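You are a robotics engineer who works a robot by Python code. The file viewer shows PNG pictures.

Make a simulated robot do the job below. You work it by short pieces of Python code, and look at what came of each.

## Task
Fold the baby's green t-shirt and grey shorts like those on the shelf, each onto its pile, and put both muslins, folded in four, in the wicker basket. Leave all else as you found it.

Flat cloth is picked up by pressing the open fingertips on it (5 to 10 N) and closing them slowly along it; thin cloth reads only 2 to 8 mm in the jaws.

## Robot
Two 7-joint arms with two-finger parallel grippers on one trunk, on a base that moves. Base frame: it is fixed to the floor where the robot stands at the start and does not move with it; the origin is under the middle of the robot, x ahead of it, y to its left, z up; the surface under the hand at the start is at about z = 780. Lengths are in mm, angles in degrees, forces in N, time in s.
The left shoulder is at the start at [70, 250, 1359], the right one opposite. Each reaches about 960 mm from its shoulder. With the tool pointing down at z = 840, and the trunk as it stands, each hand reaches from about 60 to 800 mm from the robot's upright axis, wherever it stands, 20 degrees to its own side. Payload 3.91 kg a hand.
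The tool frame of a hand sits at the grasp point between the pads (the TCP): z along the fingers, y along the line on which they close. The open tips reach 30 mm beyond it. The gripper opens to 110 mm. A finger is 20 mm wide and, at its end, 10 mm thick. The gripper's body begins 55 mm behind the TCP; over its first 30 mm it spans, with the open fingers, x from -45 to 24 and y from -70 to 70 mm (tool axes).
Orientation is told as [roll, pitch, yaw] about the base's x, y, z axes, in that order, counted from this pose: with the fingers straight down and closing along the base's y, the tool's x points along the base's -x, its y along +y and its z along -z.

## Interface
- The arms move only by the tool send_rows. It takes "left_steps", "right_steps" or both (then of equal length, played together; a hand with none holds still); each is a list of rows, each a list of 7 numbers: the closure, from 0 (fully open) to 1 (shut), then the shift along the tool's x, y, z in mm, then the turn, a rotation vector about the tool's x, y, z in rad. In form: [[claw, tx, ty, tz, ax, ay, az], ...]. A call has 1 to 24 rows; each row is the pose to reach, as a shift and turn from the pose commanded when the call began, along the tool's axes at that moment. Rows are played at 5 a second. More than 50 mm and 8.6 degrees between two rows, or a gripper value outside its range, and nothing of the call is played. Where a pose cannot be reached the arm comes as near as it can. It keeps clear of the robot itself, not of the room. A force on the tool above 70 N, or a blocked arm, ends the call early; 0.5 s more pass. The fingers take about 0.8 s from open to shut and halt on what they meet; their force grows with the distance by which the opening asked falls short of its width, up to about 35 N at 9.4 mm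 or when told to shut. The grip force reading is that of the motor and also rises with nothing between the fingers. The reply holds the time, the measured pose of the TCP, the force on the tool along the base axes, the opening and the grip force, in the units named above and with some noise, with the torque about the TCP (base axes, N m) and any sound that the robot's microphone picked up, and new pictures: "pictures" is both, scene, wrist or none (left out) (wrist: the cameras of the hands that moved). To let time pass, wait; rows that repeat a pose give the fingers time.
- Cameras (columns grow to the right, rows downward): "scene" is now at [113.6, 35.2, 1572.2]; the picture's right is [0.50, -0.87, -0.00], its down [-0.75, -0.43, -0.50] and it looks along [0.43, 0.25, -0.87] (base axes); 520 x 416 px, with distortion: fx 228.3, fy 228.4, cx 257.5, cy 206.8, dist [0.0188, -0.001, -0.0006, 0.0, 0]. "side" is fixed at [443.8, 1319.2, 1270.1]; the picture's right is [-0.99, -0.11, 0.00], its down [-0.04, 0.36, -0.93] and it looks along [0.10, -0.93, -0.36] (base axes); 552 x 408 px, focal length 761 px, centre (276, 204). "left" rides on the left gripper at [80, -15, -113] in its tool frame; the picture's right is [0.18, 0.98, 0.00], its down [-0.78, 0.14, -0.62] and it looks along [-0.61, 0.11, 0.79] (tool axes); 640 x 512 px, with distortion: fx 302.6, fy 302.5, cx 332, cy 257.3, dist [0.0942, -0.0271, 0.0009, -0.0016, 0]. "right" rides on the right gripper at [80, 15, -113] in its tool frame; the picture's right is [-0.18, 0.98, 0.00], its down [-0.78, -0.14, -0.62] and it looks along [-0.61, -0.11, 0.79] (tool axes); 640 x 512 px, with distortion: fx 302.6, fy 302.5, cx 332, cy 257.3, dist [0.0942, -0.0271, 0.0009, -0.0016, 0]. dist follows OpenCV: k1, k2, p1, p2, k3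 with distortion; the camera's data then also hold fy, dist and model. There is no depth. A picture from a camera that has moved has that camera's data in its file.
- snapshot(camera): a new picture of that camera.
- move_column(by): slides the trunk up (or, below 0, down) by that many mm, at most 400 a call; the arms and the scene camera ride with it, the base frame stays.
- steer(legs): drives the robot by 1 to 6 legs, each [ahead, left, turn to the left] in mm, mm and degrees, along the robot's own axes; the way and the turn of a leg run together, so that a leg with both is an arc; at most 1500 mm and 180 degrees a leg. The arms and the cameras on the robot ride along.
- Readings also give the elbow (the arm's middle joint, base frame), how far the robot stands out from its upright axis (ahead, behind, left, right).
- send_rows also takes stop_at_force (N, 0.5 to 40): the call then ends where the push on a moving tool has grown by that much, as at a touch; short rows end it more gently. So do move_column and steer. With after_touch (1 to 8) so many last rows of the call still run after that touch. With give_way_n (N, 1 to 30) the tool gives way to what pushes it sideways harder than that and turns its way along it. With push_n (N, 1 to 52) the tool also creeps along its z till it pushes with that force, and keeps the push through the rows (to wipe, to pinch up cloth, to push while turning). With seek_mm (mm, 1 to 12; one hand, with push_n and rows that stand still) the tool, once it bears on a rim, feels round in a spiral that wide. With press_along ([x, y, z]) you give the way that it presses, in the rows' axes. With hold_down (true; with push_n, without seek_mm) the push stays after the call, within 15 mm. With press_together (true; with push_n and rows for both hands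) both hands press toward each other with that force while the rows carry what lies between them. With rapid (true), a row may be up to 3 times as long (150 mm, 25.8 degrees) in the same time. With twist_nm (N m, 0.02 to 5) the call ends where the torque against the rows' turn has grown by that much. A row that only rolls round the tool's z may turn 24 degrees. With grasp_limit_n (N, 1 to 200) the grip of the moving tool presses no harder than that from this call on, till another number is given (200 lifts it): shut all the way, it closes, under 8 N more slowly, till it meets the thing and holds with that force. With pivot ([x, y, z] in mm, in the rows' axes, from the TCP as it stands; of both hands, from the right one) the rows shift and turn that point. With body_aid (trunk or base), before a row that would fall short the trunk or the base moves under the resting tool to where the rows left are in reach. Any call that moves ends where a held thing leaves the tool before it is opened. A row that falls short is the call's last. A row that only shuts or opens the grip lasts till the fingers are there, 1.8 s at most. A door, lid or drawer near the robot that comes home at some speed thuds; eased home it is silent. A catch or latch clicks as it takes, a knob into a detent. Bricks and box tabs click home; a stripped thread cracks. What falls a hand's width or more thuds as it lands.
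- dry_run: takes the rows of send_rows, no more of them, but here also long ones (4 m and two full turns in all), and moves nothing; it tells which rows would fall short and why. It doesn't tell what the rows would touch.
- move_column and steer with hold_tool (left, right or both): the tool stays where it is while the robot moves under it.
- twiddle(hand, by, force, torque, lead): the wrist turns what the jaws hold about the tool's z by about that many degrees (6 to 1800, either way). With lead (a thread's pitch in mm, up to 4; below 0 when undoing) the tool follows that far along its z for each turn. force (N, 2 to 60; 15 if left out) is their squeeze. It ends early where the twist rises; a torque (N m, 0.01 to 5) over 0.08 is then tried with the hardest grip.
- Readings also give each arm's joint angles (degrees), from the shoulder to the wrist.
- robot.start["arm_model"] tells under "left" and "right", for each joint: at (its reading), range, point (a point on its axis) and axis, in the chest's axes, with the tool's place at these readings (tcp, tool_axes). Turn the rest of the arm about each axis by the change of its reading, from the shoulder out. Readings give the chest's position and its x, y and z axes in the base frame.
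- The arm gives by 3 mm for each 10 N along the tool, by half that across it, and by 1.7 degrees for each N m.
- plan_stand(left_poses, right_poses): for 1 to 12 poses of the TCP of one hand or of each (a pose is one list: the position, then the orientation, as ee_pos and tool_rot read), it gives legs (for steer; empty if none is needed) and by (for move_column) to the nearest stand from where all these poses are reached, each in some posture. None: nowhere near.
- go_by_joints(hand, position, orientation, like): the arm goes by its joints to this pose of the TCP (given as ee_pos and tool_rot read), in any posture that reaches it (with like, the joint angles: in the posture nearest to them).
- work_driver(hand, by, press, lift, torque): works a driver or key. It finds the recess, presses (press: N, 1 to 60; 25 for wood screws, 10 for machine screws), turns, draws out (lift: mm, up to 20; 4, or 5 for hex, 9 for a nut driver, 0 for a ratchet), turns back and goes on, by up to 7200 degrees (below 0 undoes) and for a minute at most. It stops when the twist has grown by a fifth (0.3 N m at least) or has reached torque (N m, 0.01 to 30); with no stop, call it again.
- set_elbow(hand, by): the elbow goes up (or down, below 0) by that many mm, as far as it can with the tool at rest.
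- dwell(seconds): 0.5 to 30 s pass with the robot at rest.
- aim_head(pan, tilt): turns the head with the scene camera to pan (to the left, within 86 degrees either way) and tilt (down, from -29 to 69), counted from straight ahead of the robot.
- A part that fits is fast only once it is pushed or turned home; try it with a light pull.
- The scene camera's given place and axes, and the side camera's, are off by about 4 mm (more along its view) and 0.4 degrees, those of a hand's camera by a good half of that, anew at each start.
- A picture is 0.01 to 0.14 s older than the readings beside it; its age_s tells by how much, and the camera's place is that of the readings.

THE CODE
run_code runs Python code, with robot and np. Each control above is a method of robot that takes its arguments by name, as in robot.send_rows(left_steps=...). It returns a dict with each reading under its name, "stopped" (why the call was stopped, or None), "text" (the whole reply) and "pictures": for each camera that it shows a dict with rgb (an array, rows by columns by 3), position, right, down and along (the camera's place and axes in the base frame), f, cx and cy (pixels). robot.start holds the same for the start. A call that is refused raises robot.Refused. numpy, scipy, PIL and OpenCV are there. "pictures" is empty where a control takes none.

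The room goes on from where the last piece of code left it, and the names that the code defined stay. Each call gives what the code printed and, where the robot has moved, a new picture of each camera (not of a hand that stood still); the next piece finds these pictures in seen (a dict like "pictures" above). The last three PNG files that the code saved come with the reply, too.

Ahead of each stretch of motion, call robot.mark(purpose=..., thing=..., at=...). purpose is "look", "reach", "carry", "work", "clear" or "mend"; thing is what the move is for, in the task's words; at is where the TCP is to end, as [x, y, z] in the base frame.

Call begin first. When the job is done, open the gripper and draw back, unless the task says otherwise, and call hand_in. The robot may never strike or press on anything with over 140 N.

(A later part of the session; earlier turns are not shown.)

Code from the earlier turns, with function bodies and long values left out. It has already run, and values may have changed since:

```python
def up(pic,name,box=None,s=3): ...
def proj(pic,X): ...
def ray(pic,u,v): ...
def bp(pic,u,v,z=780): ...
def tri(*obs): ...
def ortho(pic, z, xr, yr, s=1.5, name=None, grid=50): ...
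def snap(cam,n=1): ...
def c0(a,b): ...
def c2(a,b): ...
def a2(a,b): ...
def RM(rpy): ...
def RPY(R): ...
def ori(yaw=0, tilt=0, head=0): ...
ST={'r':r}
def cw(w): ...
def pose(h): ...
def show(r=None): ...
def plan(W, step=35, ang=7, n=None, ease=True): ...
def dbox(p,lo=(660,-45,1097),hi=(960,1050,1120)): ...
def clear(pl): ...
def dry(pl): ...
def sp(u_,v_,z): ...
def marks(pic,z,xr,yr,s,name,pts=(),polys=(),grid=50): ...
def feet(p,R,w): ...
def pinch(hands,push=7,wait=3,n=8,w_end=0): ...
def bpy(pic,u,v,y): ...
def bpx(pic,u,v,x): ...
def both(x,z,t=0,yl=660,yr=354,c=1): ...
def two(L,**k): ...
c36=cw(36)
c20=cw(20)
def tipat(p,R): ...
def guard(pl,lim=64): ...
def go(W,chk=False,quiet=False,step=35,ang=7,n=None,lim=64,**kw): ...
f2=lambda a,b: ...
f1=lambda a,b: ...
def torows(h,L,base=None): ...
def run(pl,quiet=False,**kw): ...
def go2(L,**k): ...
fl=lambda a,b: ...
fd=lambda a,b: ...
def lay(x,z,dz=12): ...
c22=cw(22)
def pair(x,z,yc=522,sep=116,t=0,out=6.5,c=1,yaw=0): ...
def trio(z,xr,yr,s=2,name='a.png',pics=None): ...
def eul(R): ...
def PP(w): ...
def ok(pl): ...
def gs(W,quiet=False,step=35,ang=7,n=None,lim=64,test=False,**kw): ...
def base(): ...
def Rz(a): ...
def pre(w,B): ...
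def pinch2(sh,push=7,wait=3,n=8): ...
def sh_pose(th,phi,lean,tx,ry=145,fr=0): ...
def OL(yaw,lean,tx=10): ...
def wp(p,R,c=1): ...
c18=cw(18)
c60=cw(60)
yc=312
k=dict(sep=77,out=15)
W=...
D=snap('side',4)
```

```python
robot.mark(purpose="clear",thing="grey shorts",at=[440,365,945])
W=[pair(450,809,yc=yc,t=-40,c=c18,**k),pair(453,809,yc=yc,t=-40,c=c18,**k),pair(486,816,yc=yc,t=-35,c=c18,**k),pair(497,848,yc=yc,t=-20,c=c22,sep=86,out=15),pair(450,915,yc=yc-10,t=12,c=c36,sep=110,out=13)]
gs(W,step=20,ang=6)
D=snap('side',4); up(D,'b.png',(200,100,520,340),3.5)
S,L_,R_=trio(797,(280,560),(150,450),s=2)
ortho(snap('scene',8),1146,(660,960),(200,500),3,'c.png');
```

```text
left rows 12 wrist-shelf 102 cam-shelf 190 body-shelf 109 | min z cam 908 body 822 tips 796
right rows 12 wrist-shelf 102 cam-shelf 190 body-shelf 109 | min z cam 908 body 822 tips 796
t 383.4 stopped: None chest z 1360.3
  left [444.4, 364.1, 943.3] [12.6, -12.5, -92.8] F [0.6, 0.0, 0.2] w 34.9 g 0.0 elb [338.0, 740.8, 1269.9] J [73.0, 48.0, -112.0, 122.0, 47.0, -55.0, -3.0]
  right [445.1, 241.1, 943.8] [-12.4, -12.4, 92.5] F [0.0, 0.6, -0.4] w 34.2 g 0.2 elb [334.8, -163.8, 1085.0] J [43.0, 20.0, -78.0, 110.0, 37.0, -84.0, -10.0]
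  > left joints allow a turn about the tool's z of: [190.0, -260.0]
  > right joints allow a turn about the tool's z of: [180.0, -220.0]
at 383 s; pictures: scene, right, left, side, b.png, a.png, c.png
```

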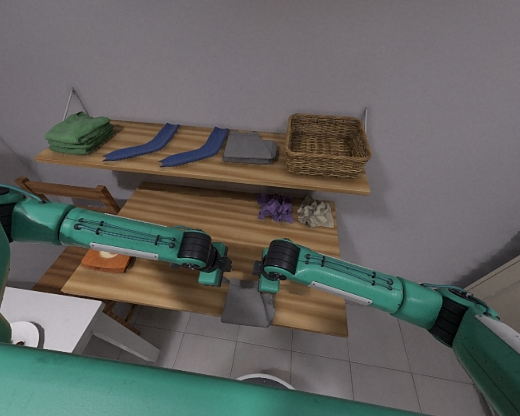

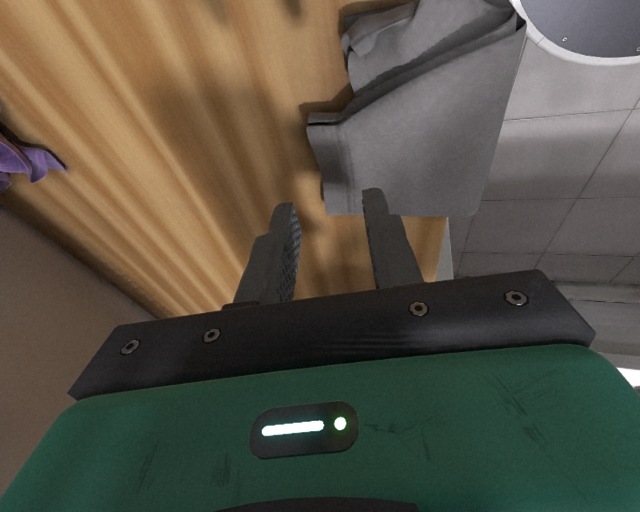

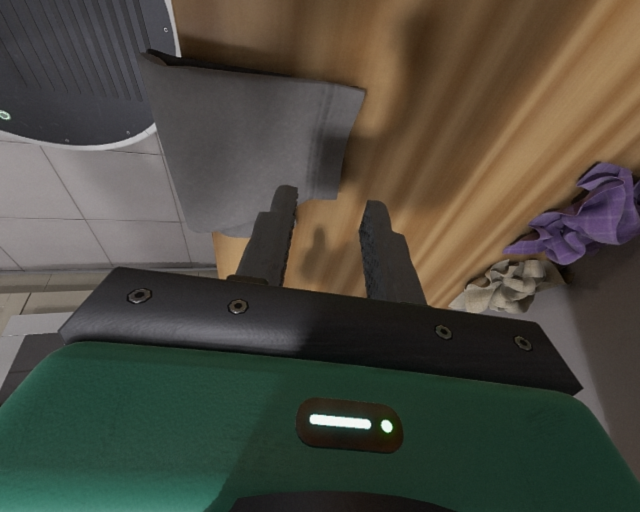

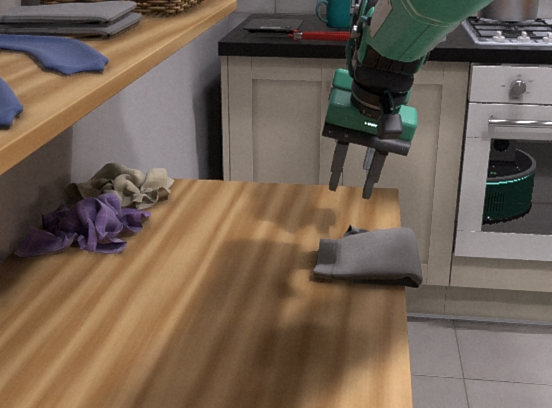

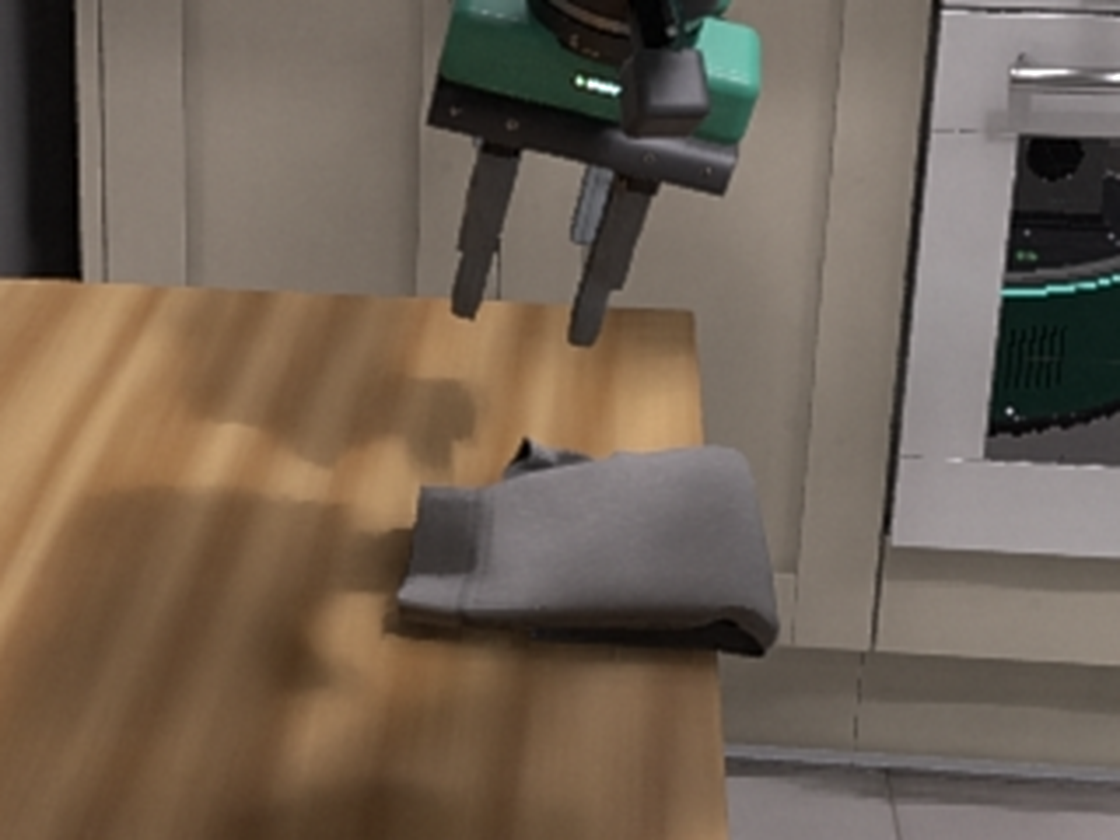

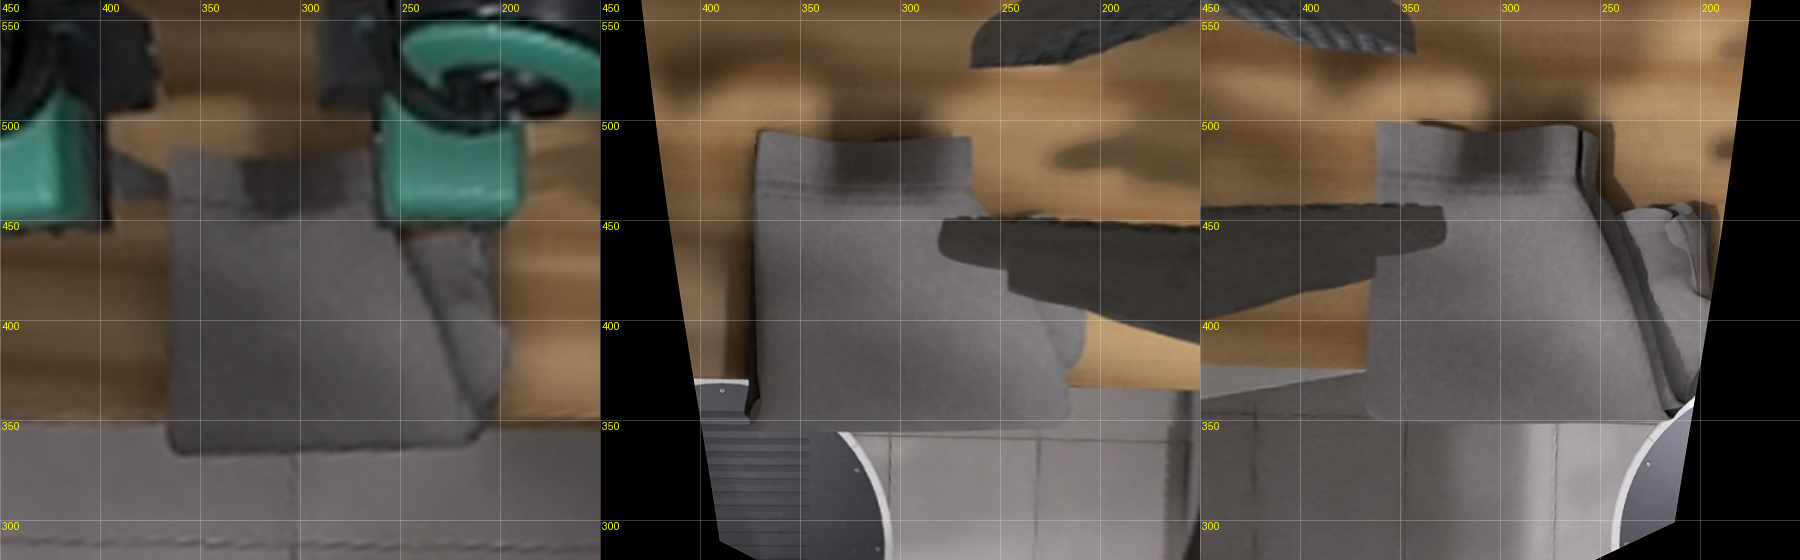

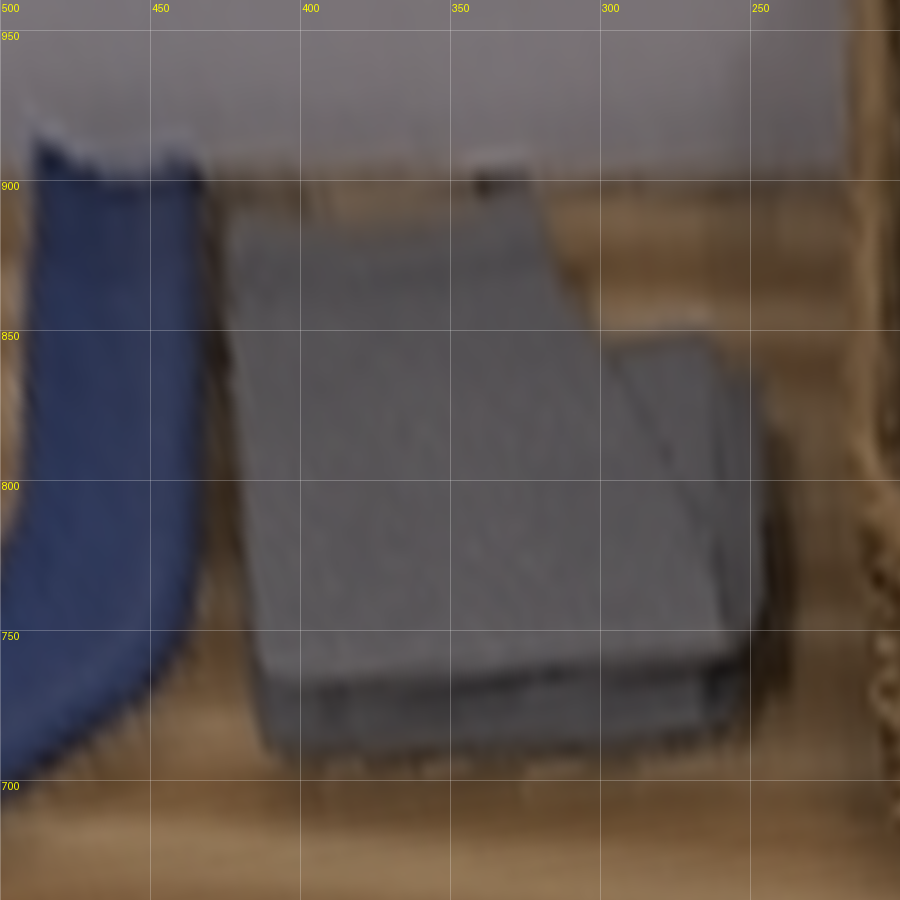

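```python
robot.mark(purpose="reach",thing="grey shorts",at=[338,358,793])
yc=296; k=dict(sep=112,out=12); c56=cw(56)
W=[pair(370,890,t=45,c=cw(50),yc=yc,sep=112,out=12),pair(315,835,t=72,c=c56,yc=yc,**k),pair(325,794,t=82,c=c56,yc=yc,**k),pair(365,790,t=82,c=c56,yc=yc,**k)]
gs(W,step=24)
D=snap('side',4); up(D,'b.png',(300,180,520,340),5)
```

```text
left rows 14 wrist-shelf 276 cam-shelf 274 body-shelf 191 | min z cam 792 body 732 tips 752
right rows 14 wrist-shelf 275 cam-shelf 274 body-shelf 190 | min z cam 792 body 732 tips 752
t 386.6 stopped: None chest z 1359.5
  left [335.3, 357.5, 794.1] [81.8, -1.9, -101.8] F [0.5, -0.3, -0.2] w 54.8 g 0.1 elb [222.0, 672.1, 1058.1] J [28.0, 35.0, -118.0, 96.0, -69.0, -88.0, 39.0]
  right [334.8, 233.7, 794.1] [-82.1, -2.1, 102.0] F [-0.3, 1.0, -3.3] w 55.2 g 0.0 elb [229.2, -121.0, 1000.1] J [25.0, 14.0, -114.0, 85.0, -62.0, -90.0, 28.0]
  > left joints allow a turn about the tool's z of: [220.0, -130.0]
  > right joints allow a turn about the tool's z of: [150.0, -220.0]
at 387 s; pictures: scene, right, left, side, b.png
```

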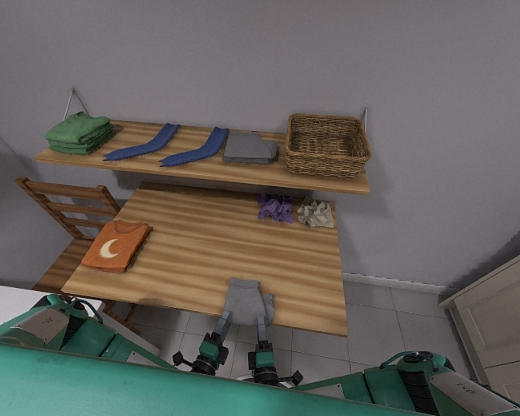

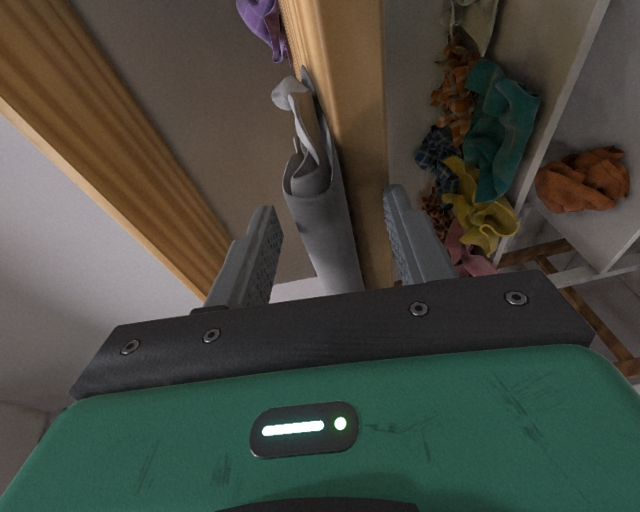

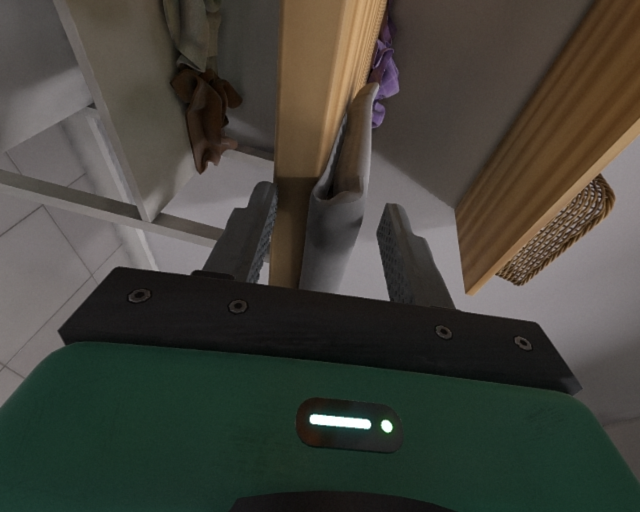

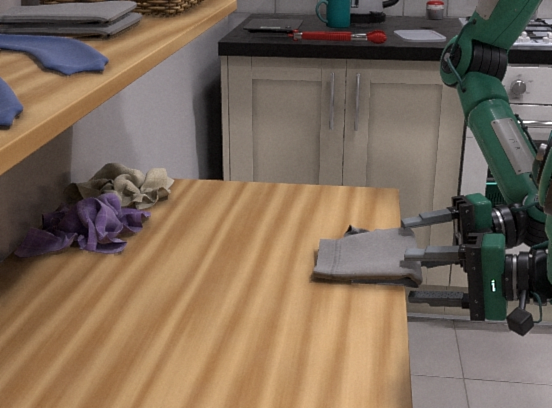

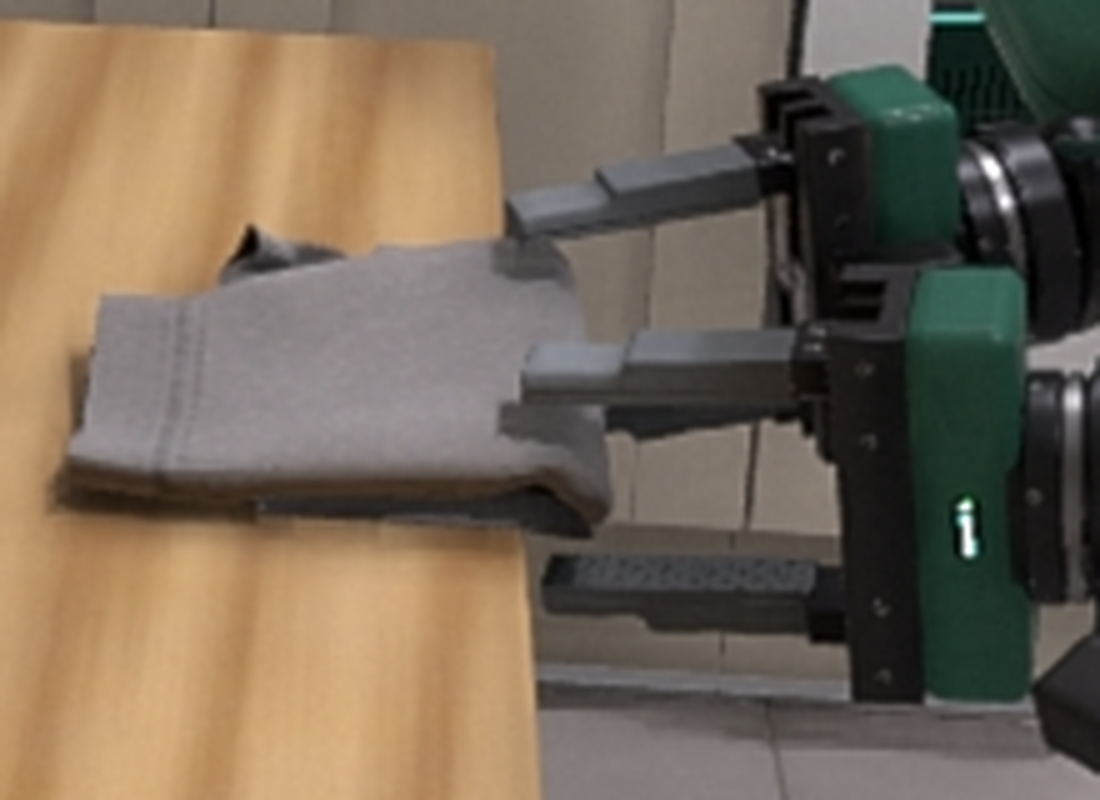

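```python
W=[pair(365.5,803,yc=yc,t=82,c=cw(48),**k),pair(366,815,yc=yc,t=82,c=cw(42),**k),pair(378,814,yc=yc,t=82,c=cw(38),**k),pair(378,806,yc=yc,t=82,c=cw(20),**k),pair(377,801,yc=yc,t=82,c=1,**k),pair(377,801,yc=yc,t=82,c=1,**k)]
gs(W,n=11)
D=snap('side',4); up(D,'b.png',(300,180,520,340),5)
S=snap('scene',4); ortho(S,797,(280,560),(150,450),2,'a.png');
```

```text
left rows 11 wrist-shelf 557 cam-shelf 495 body-shelf 405 | min z cam 797 body 737 tips 758
right rows 11 wrist-shelf 557 cam-shelf 495 body-shelf 405 | min z cam 797 body 736 tips 758
t 389.2 stopped: None chest z 1360.5
  left [347.6, 358.5, 806.4] [82.3, -1.4, -101.9] F [0.3, -1.0, 0.3] w 7.3 g 20.1 elb [229.1, 677.0, 1066.1] J [30.0, 36.0, -118.0, 97.0, -68.0, -87.0, 38.0]
  right [348.1, 233.3, 805.1] [-82.2, -1.4, 102.0] F [-0.4, 2.0, -3.4] w 8.8 g 20.0 elb [235.9, -125.9, 1004.9] J [26.0, 14.0, -113.0, 87.0, -62.0, -88.0, 27.0]
  > left joints allow a turn about the tool's z of: [220.0, -130.0]
  > right joints allow a turn about the tool's z of: [150.0, -220.0]
at 389 s; pictures: scene, right, left, side, b.png, a.png
```

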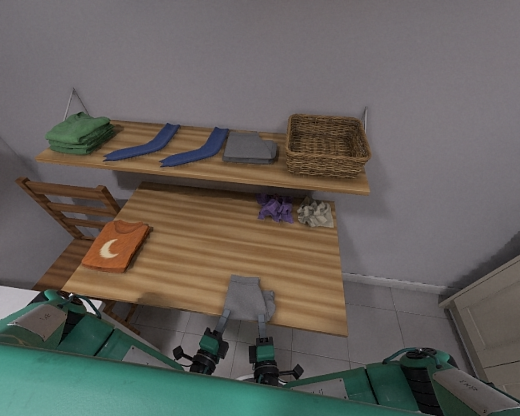

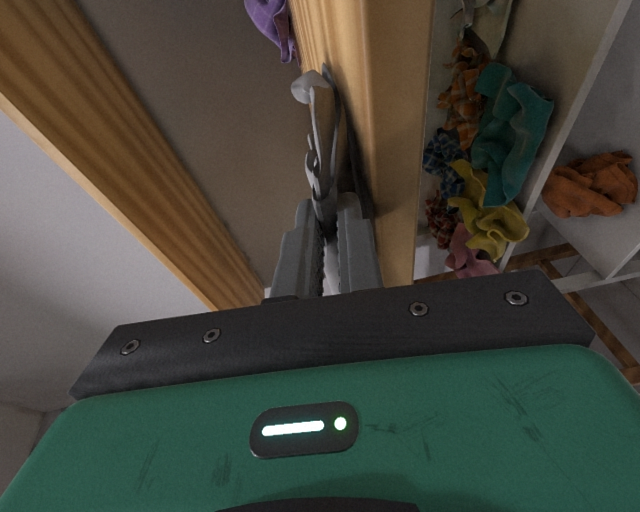

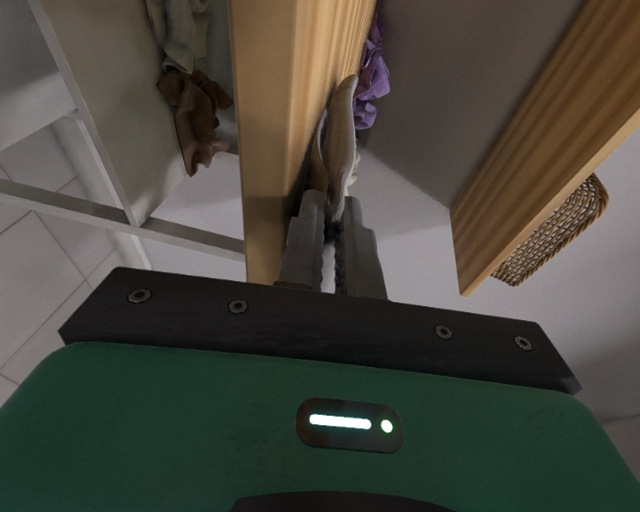

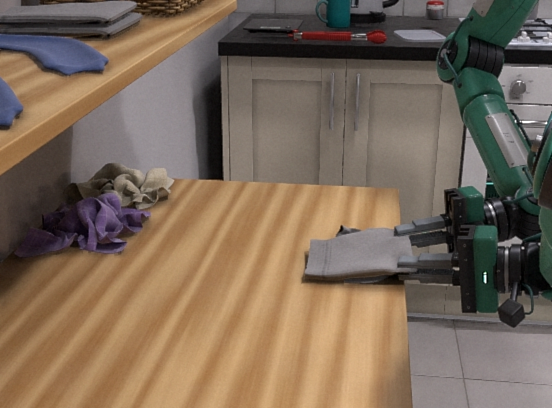

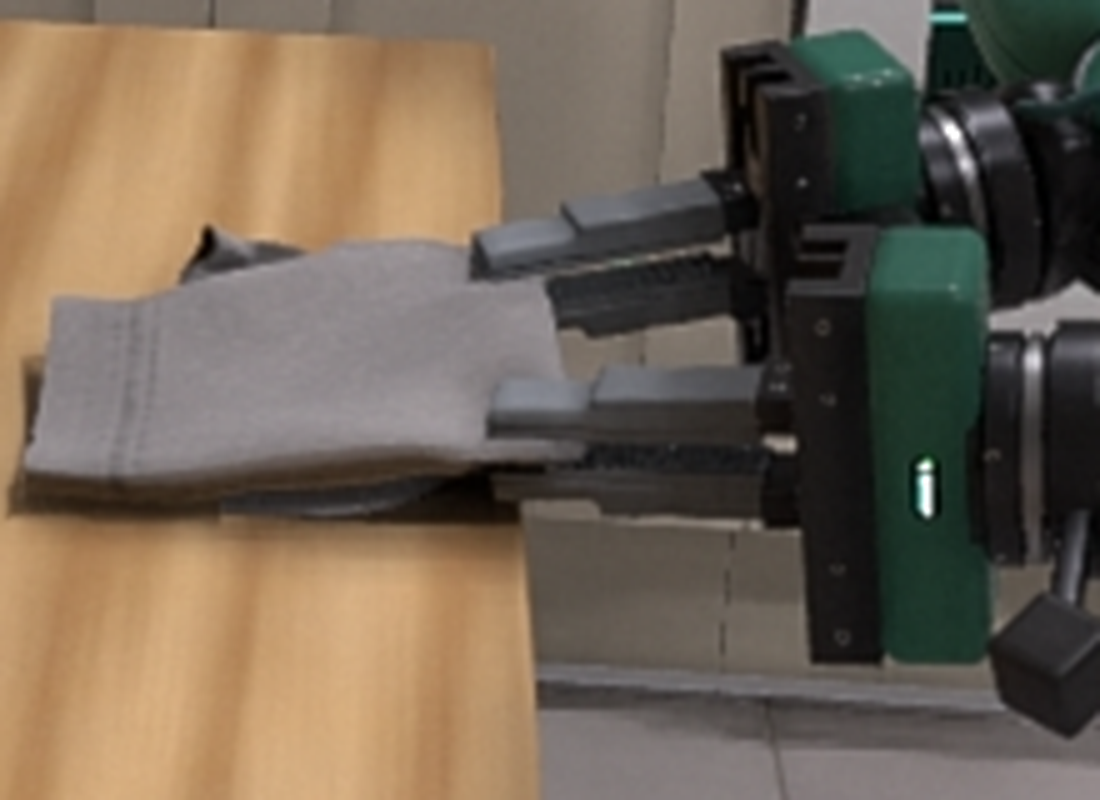

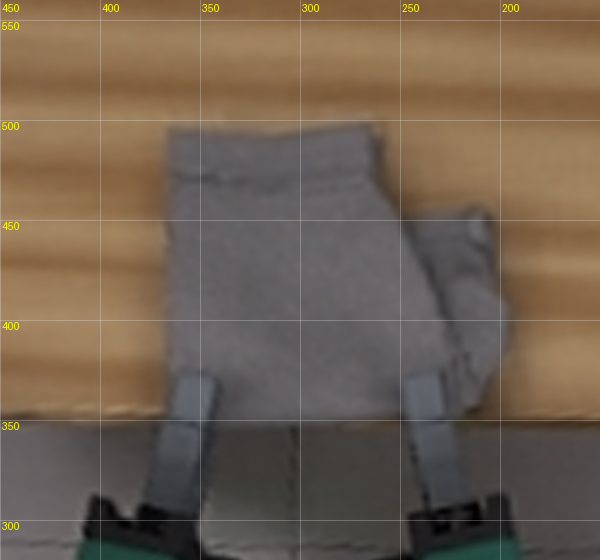

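```python
robot.mark(purpose="carry",thing="grey shorts",at=[740,404,1180])
k=dict(sep=110.5,out=12)
W=[pair(383,850,yc=296,t=77,**k),pair(415,940,yc=297,t=70,**k),pair(500,1100,yc=303,t=64,**k),pair(555,1240,yc=315,t=64,yaw=1,**k),pair(660,1310,yc=330,t=66,yaw=2,**k),pair(800,1312,yc=344,t=68,yaw=3,**k),pair(872,1295,yc=349,t=70,yaw=3,**k)]
gs(W[:3],step=32,test=True)
gs(W,step=34,ang=6)
S,L_,R_=trio(1146,(660,960),(200,500),s=2)
D=snap('side',4); up(D,'b.png',(0,0,280,120),4)
```

```text
left rows 12 wrist-shelf 361 cam-shelf 278 body-shelf 214 | min z cam 822 body 760 tips 806
right rows 12 wrist-shelf 361 cam-shelf 278 body-shelf 214 | min z cam 821 body 759 tips 805
ok
left rows 26 wrist-shelf 249 cam-shelf 203 body-shelf 136 | min z cam 823 body 762 tips 808
right rows 26 wrist-shelf 249 cam-shelf 203 body-shelf 136 | min z cam 823 body 761 tips 807
t 396.8 stopped: None chest z 1359.9
  left [840.8, 409.0, 1304.2] [70.0, -4.1, -97.9] F [0.3, 0.0, -0.3] w 7.1 g 18.7 elb [393.1, 695.3, 1356.0] J [89.0, 40.0, -87.0, 87.0, 32.0, -44.0, -22.0]
  right [847.6, 284.2, 1304.5] [-70.4, -4.4, 104.0] F [-0.4, 0.9, -3.3] w 8.6 g 19.8 elb [459.0, -52.0, 1265.0] J [75.0, 4.0, -62.0, 68.0, 16.0, -55.0, -36.0]
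  > left joints allow a turn about the tool's z of: [210.0, -280.0]
  > right joints allow a turn about the tool's z of: [130.0, -210.0]
at 397 s; pictures: scene, right, left, side, a.png, b.png
```

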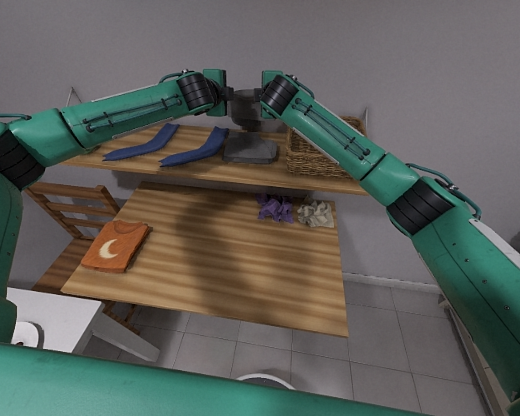

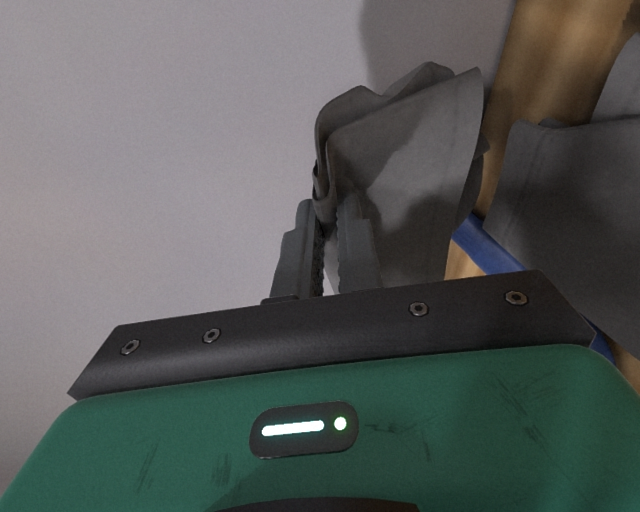

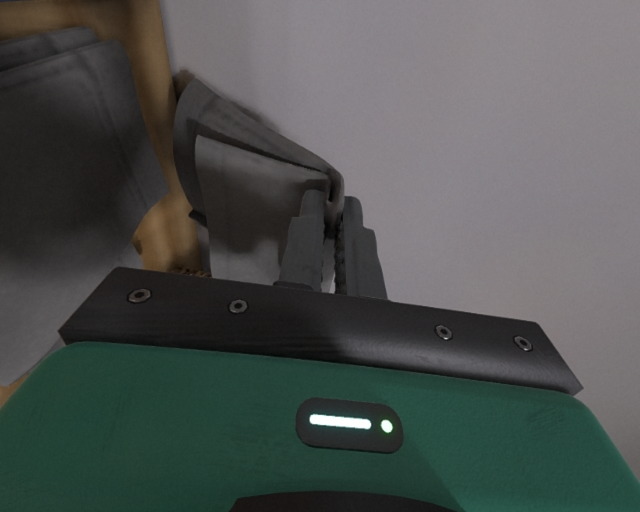

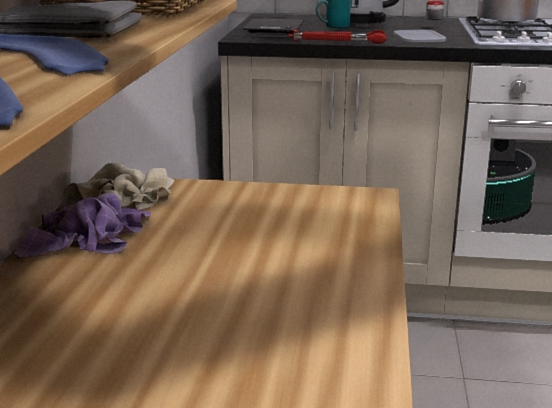

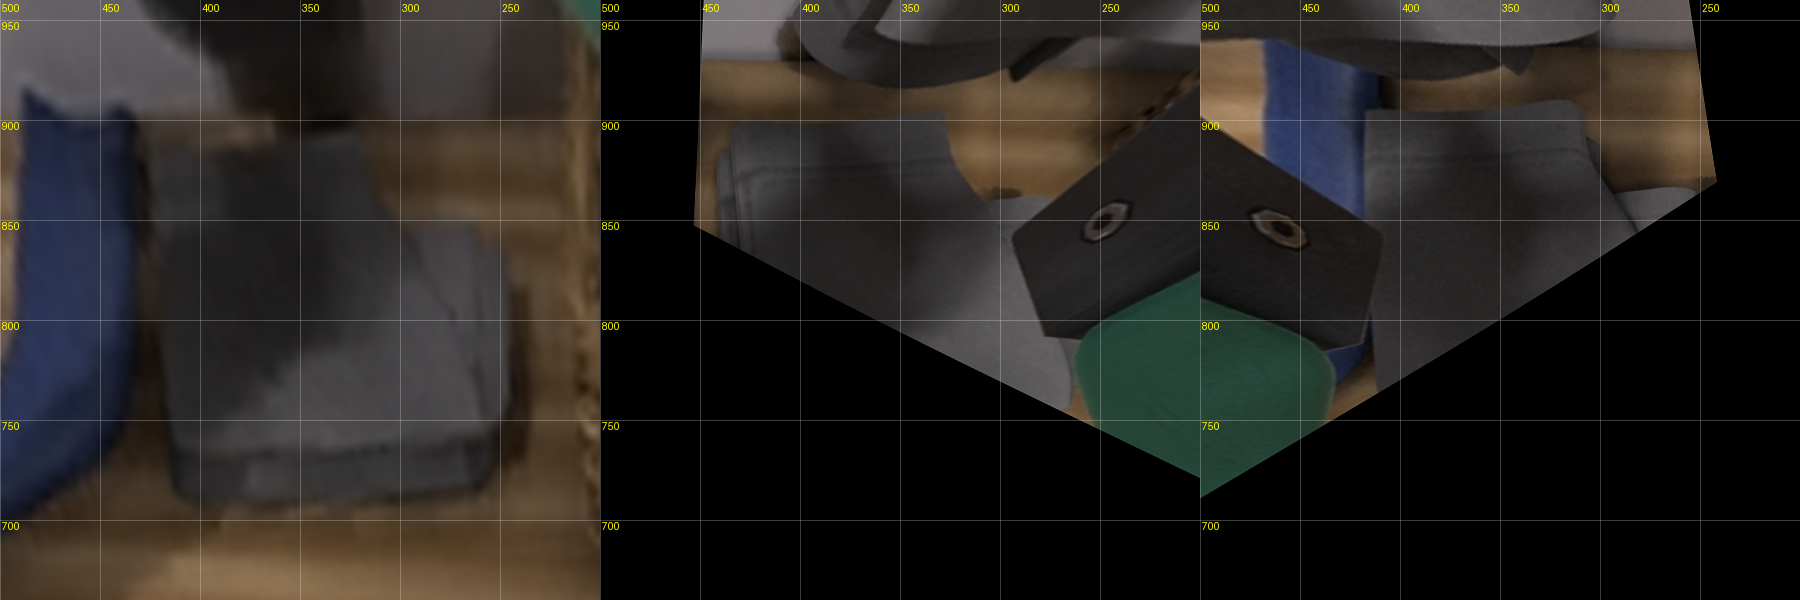

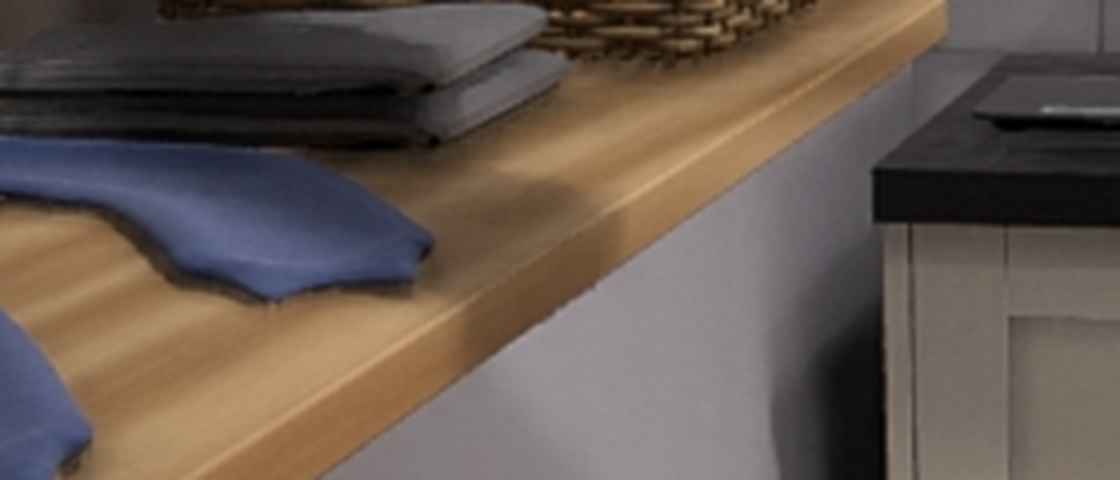

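```python
def PY(x): return 347+(x-778)*np.tan(np.radians(3))
W=[pair(x,z,yc=PY(x),t=t,yaw=3,**k) for x,z,t in ((900,1274,72),(900,1250,72),(880,1230,71),(847,1213,68),(808,1188,64),(778,1163,61))]
gs(W,step=16)
S,L_,R_=trio(1158,(660,960),(200,500),s=2)
D=snap('side',4); up(D,'b.png',(0,0,280,120),4)
```

```text
left rows 14 wrist-shelf 165 cam-shelf 90 body-shelf 20 | min z cam 1210 body 1140 tips 1153
right rows 14 wrist-shelf 161 cam-shelf 90 body-shelf 20 | min z cam 1210 body 1140 tips 1153
t 401.0 stopped: None chest z 1359.7
  left [749.6, 407.5, 1177.1] [61.6, -5.5, -97.7] F [1.2, 0.3, 1.0] w 7.1 g 19.3 elb [356.0, 731.0, 1300.9] J [78.0, 47.0, -88.0, 102.0, 25.0, -49.0, -14.0]
  right [755.0, 283.8, 1178.2] [-61.6, -5.6, 103.6] F [0.0, 1.4, -2.7] w 8.6 g 19.9 elb [428.0, -88.1, 1184.8] J [63.0, 9.0, -66.0, 85.0, 12.0, -64.0, -29.0]
  > left joints allow a turn about the tool's z of: [210.0, -270.0]
  > right joints allow a turn about the tool's z of: [120.0, -220.0]
at 401 s; pictures: scene, right, left, side, a.png, b.png
```

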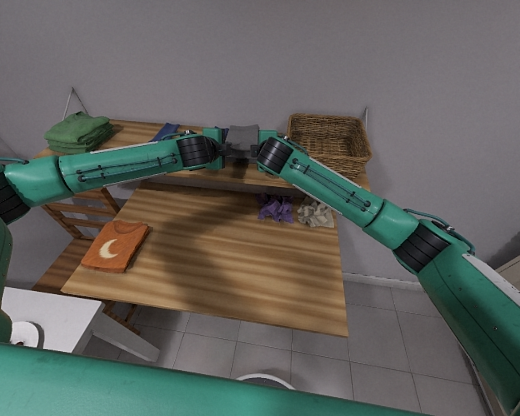

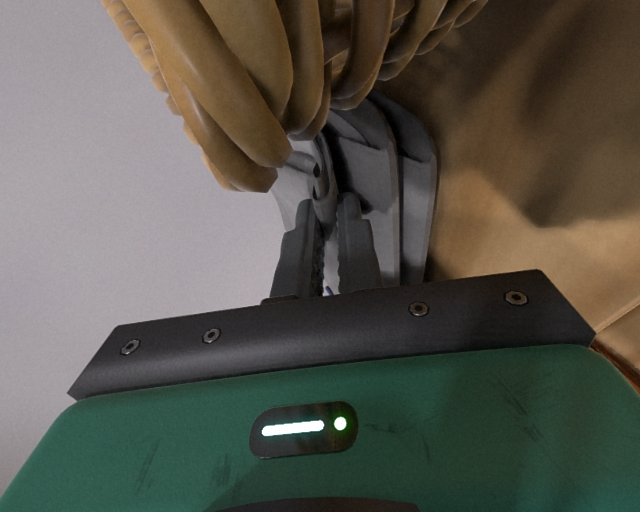

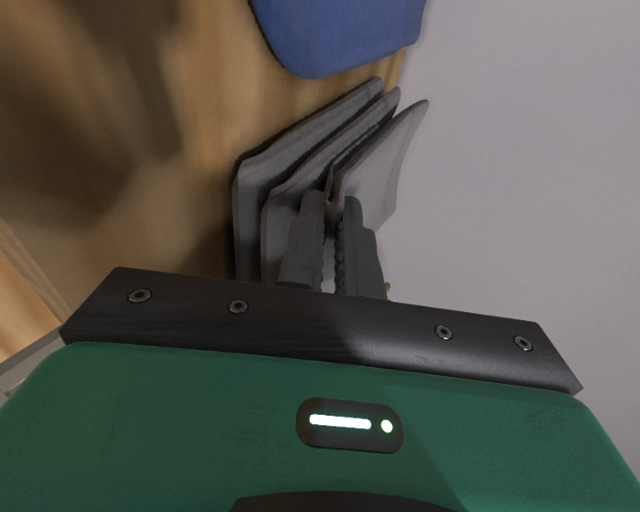

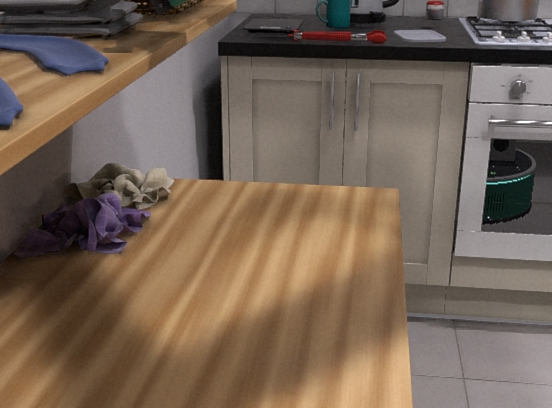

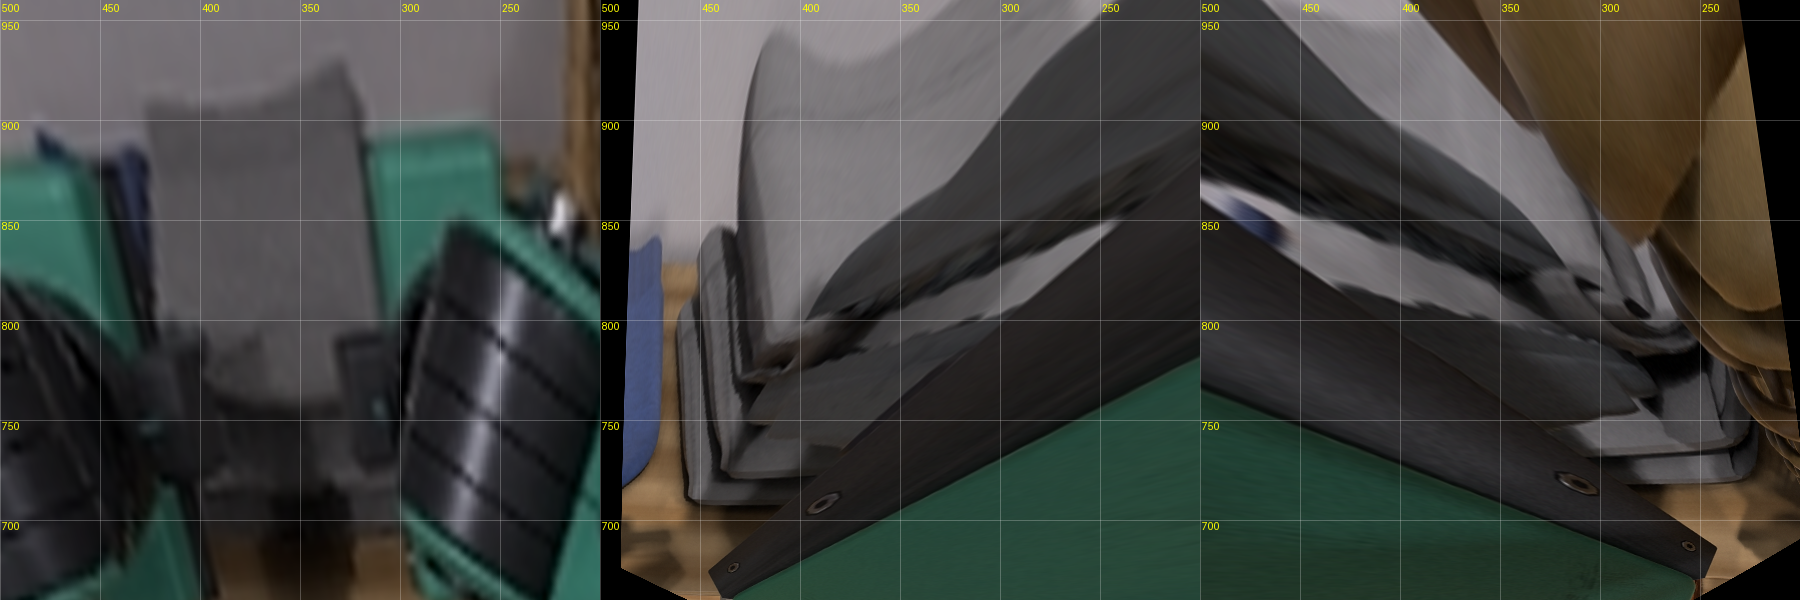

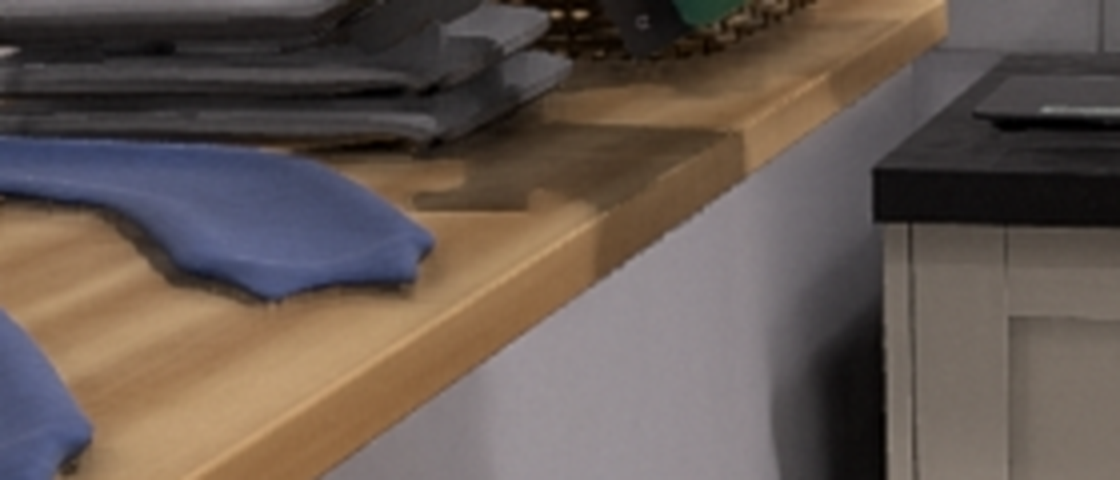

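```python
robot.mark(purpose="clear",thing="grey shorts",at=[600,410,1240])
W=[pair(775,1171,yc=347,t=62,c=c20,yaw=3,**k),pair(771,1172,yc=347,t=62,c=c20,yaw=3,**k),pair(735,1178,yc=345,t=62,c=c20,yaw=3,**k),pair(630,1225,yc=340,t=55,c=cw(36),yaw=0,sep=150,out=12)]
gs(W,step=17)
S,L_,R_=trio(1158,(660,960),(200,500),s=2)
D=snap('side',4); up(D,'b.png',(0,0,280,120),4)
```

```text
left rows 12 wrist-shelf 170 cam-shelf 95 body-shelf 25 | min z cam 1214 body 1145 tips 1154
right rows 12 wrist-shelf 166 cam-shelf 95 body-shelf 25 | min z cam 1215 body 1145 tips 1154
t 403.9 stopped: None chest z 1360.2
  left [606.1, 421.7, 1241.4] [55.5, -6.8, -99.8] F [0.4, -0.2, 0.4] w 36.1 g 0.0 elb [287.0, 793.0, 1338.9] J [84.0, 60.0, -85.0, 128.0, 39.0, -61.0, -16.0]
  right [605.8, 258.0, 1241.7] [-55.7, -6.9, 99.7] F [-0.4, 0.9, -2.3] w 34.6 g 0.1 elb [423.1, -113.1, 1184.0] J [62.0, 12.0, -63.0, 113.0, 17.0, -94.0, -23.0]
  > left joints allow a turn about the tool's z of: [190.0, -270.0]
  > right joints allow a turn about the tool's z of: [110.0, -230.0]
at 404 s; pictures: scene, right, left, side, a.png, b.png
```

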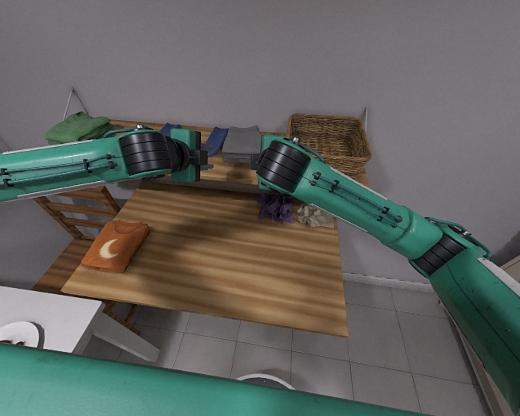

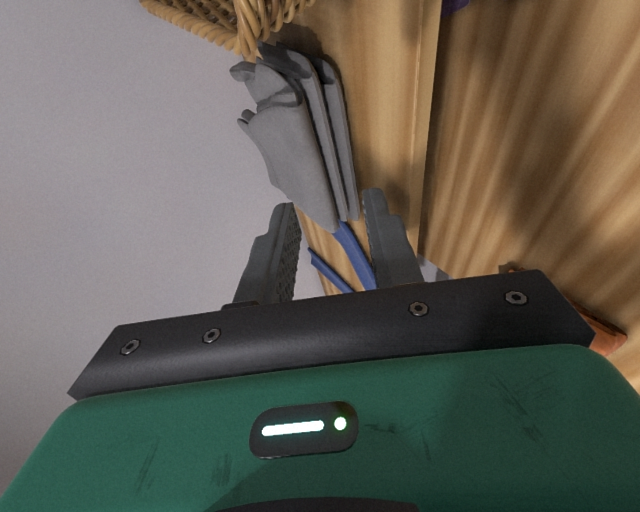

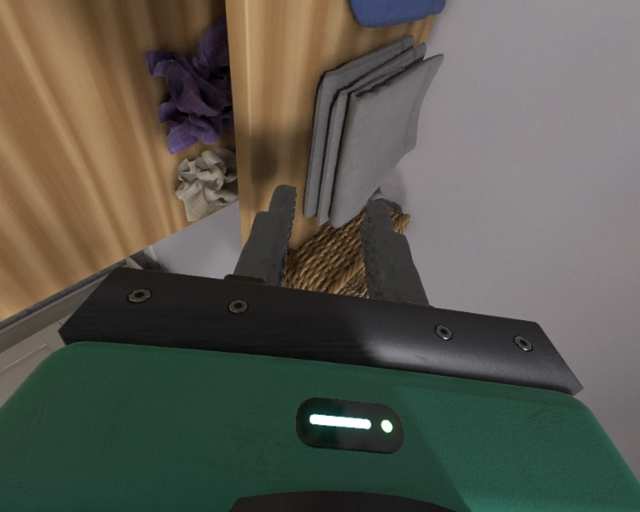

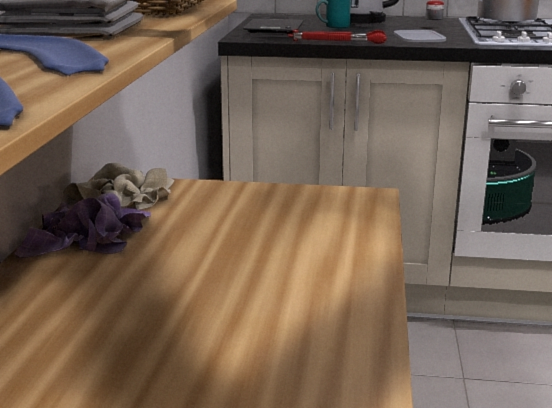

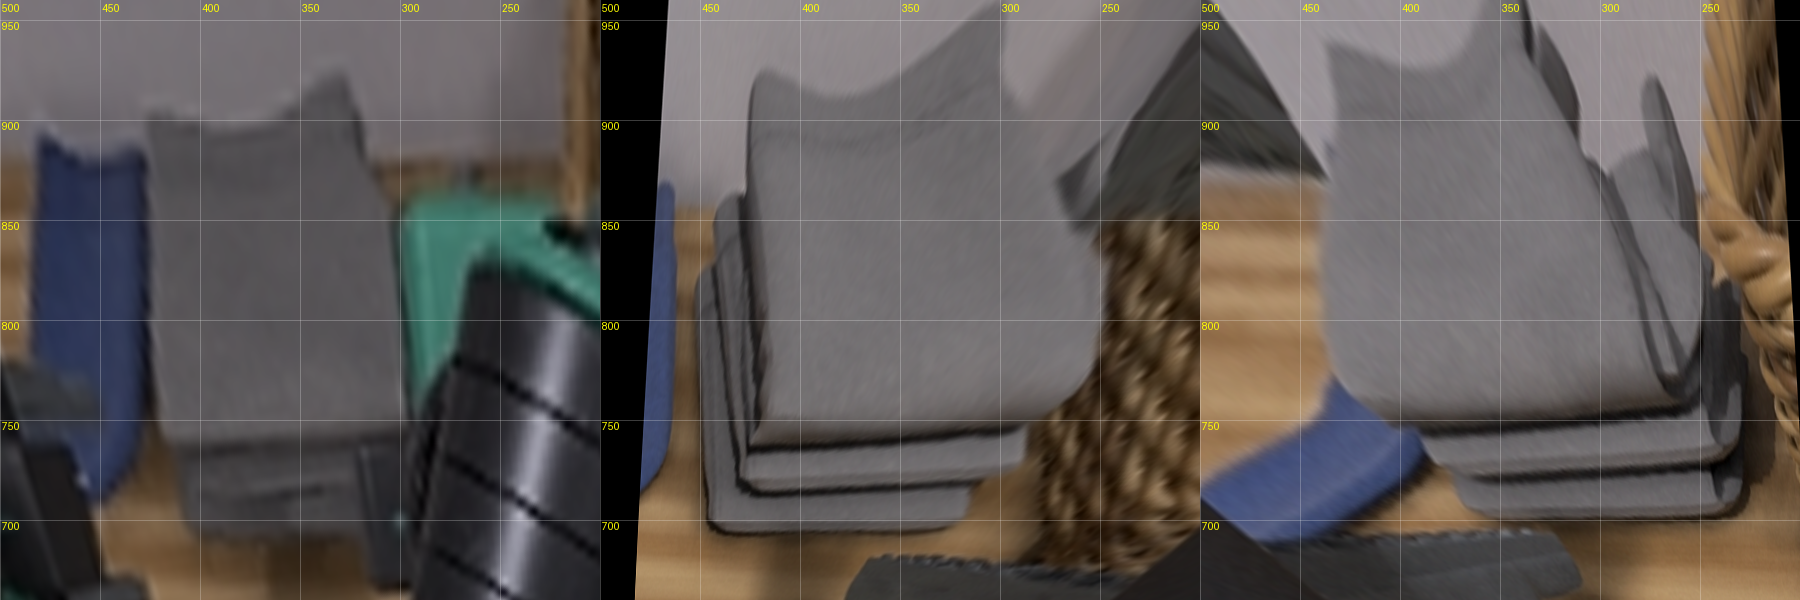

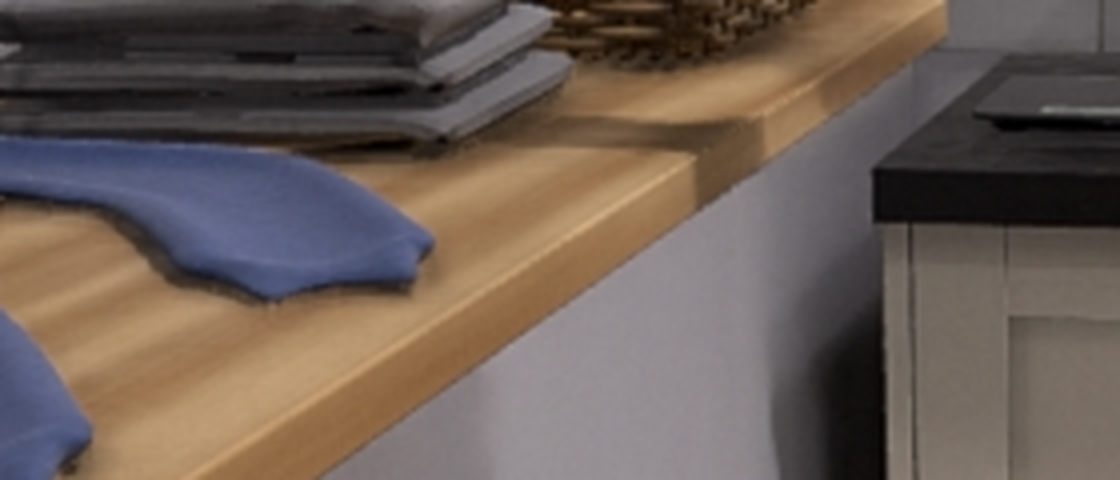

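```python
L_=snap('left',8); D=snap('side',8); S=snap('scene',8)
def gam(p,g=0.7):
    q=dict(p); q['rgb']=(255*(p['rgb']/255.)**g).round().astype(np.uint8); return q
up(gam(L_),'a.png',(130,10,250,230),5); up(gam(D),'b.png',(0,150,200,270),6); up(gam(S),'c.png',(245,180,345,240),10)
```

```text
at 404 s; pictures: a.png, b.png, c.png
```

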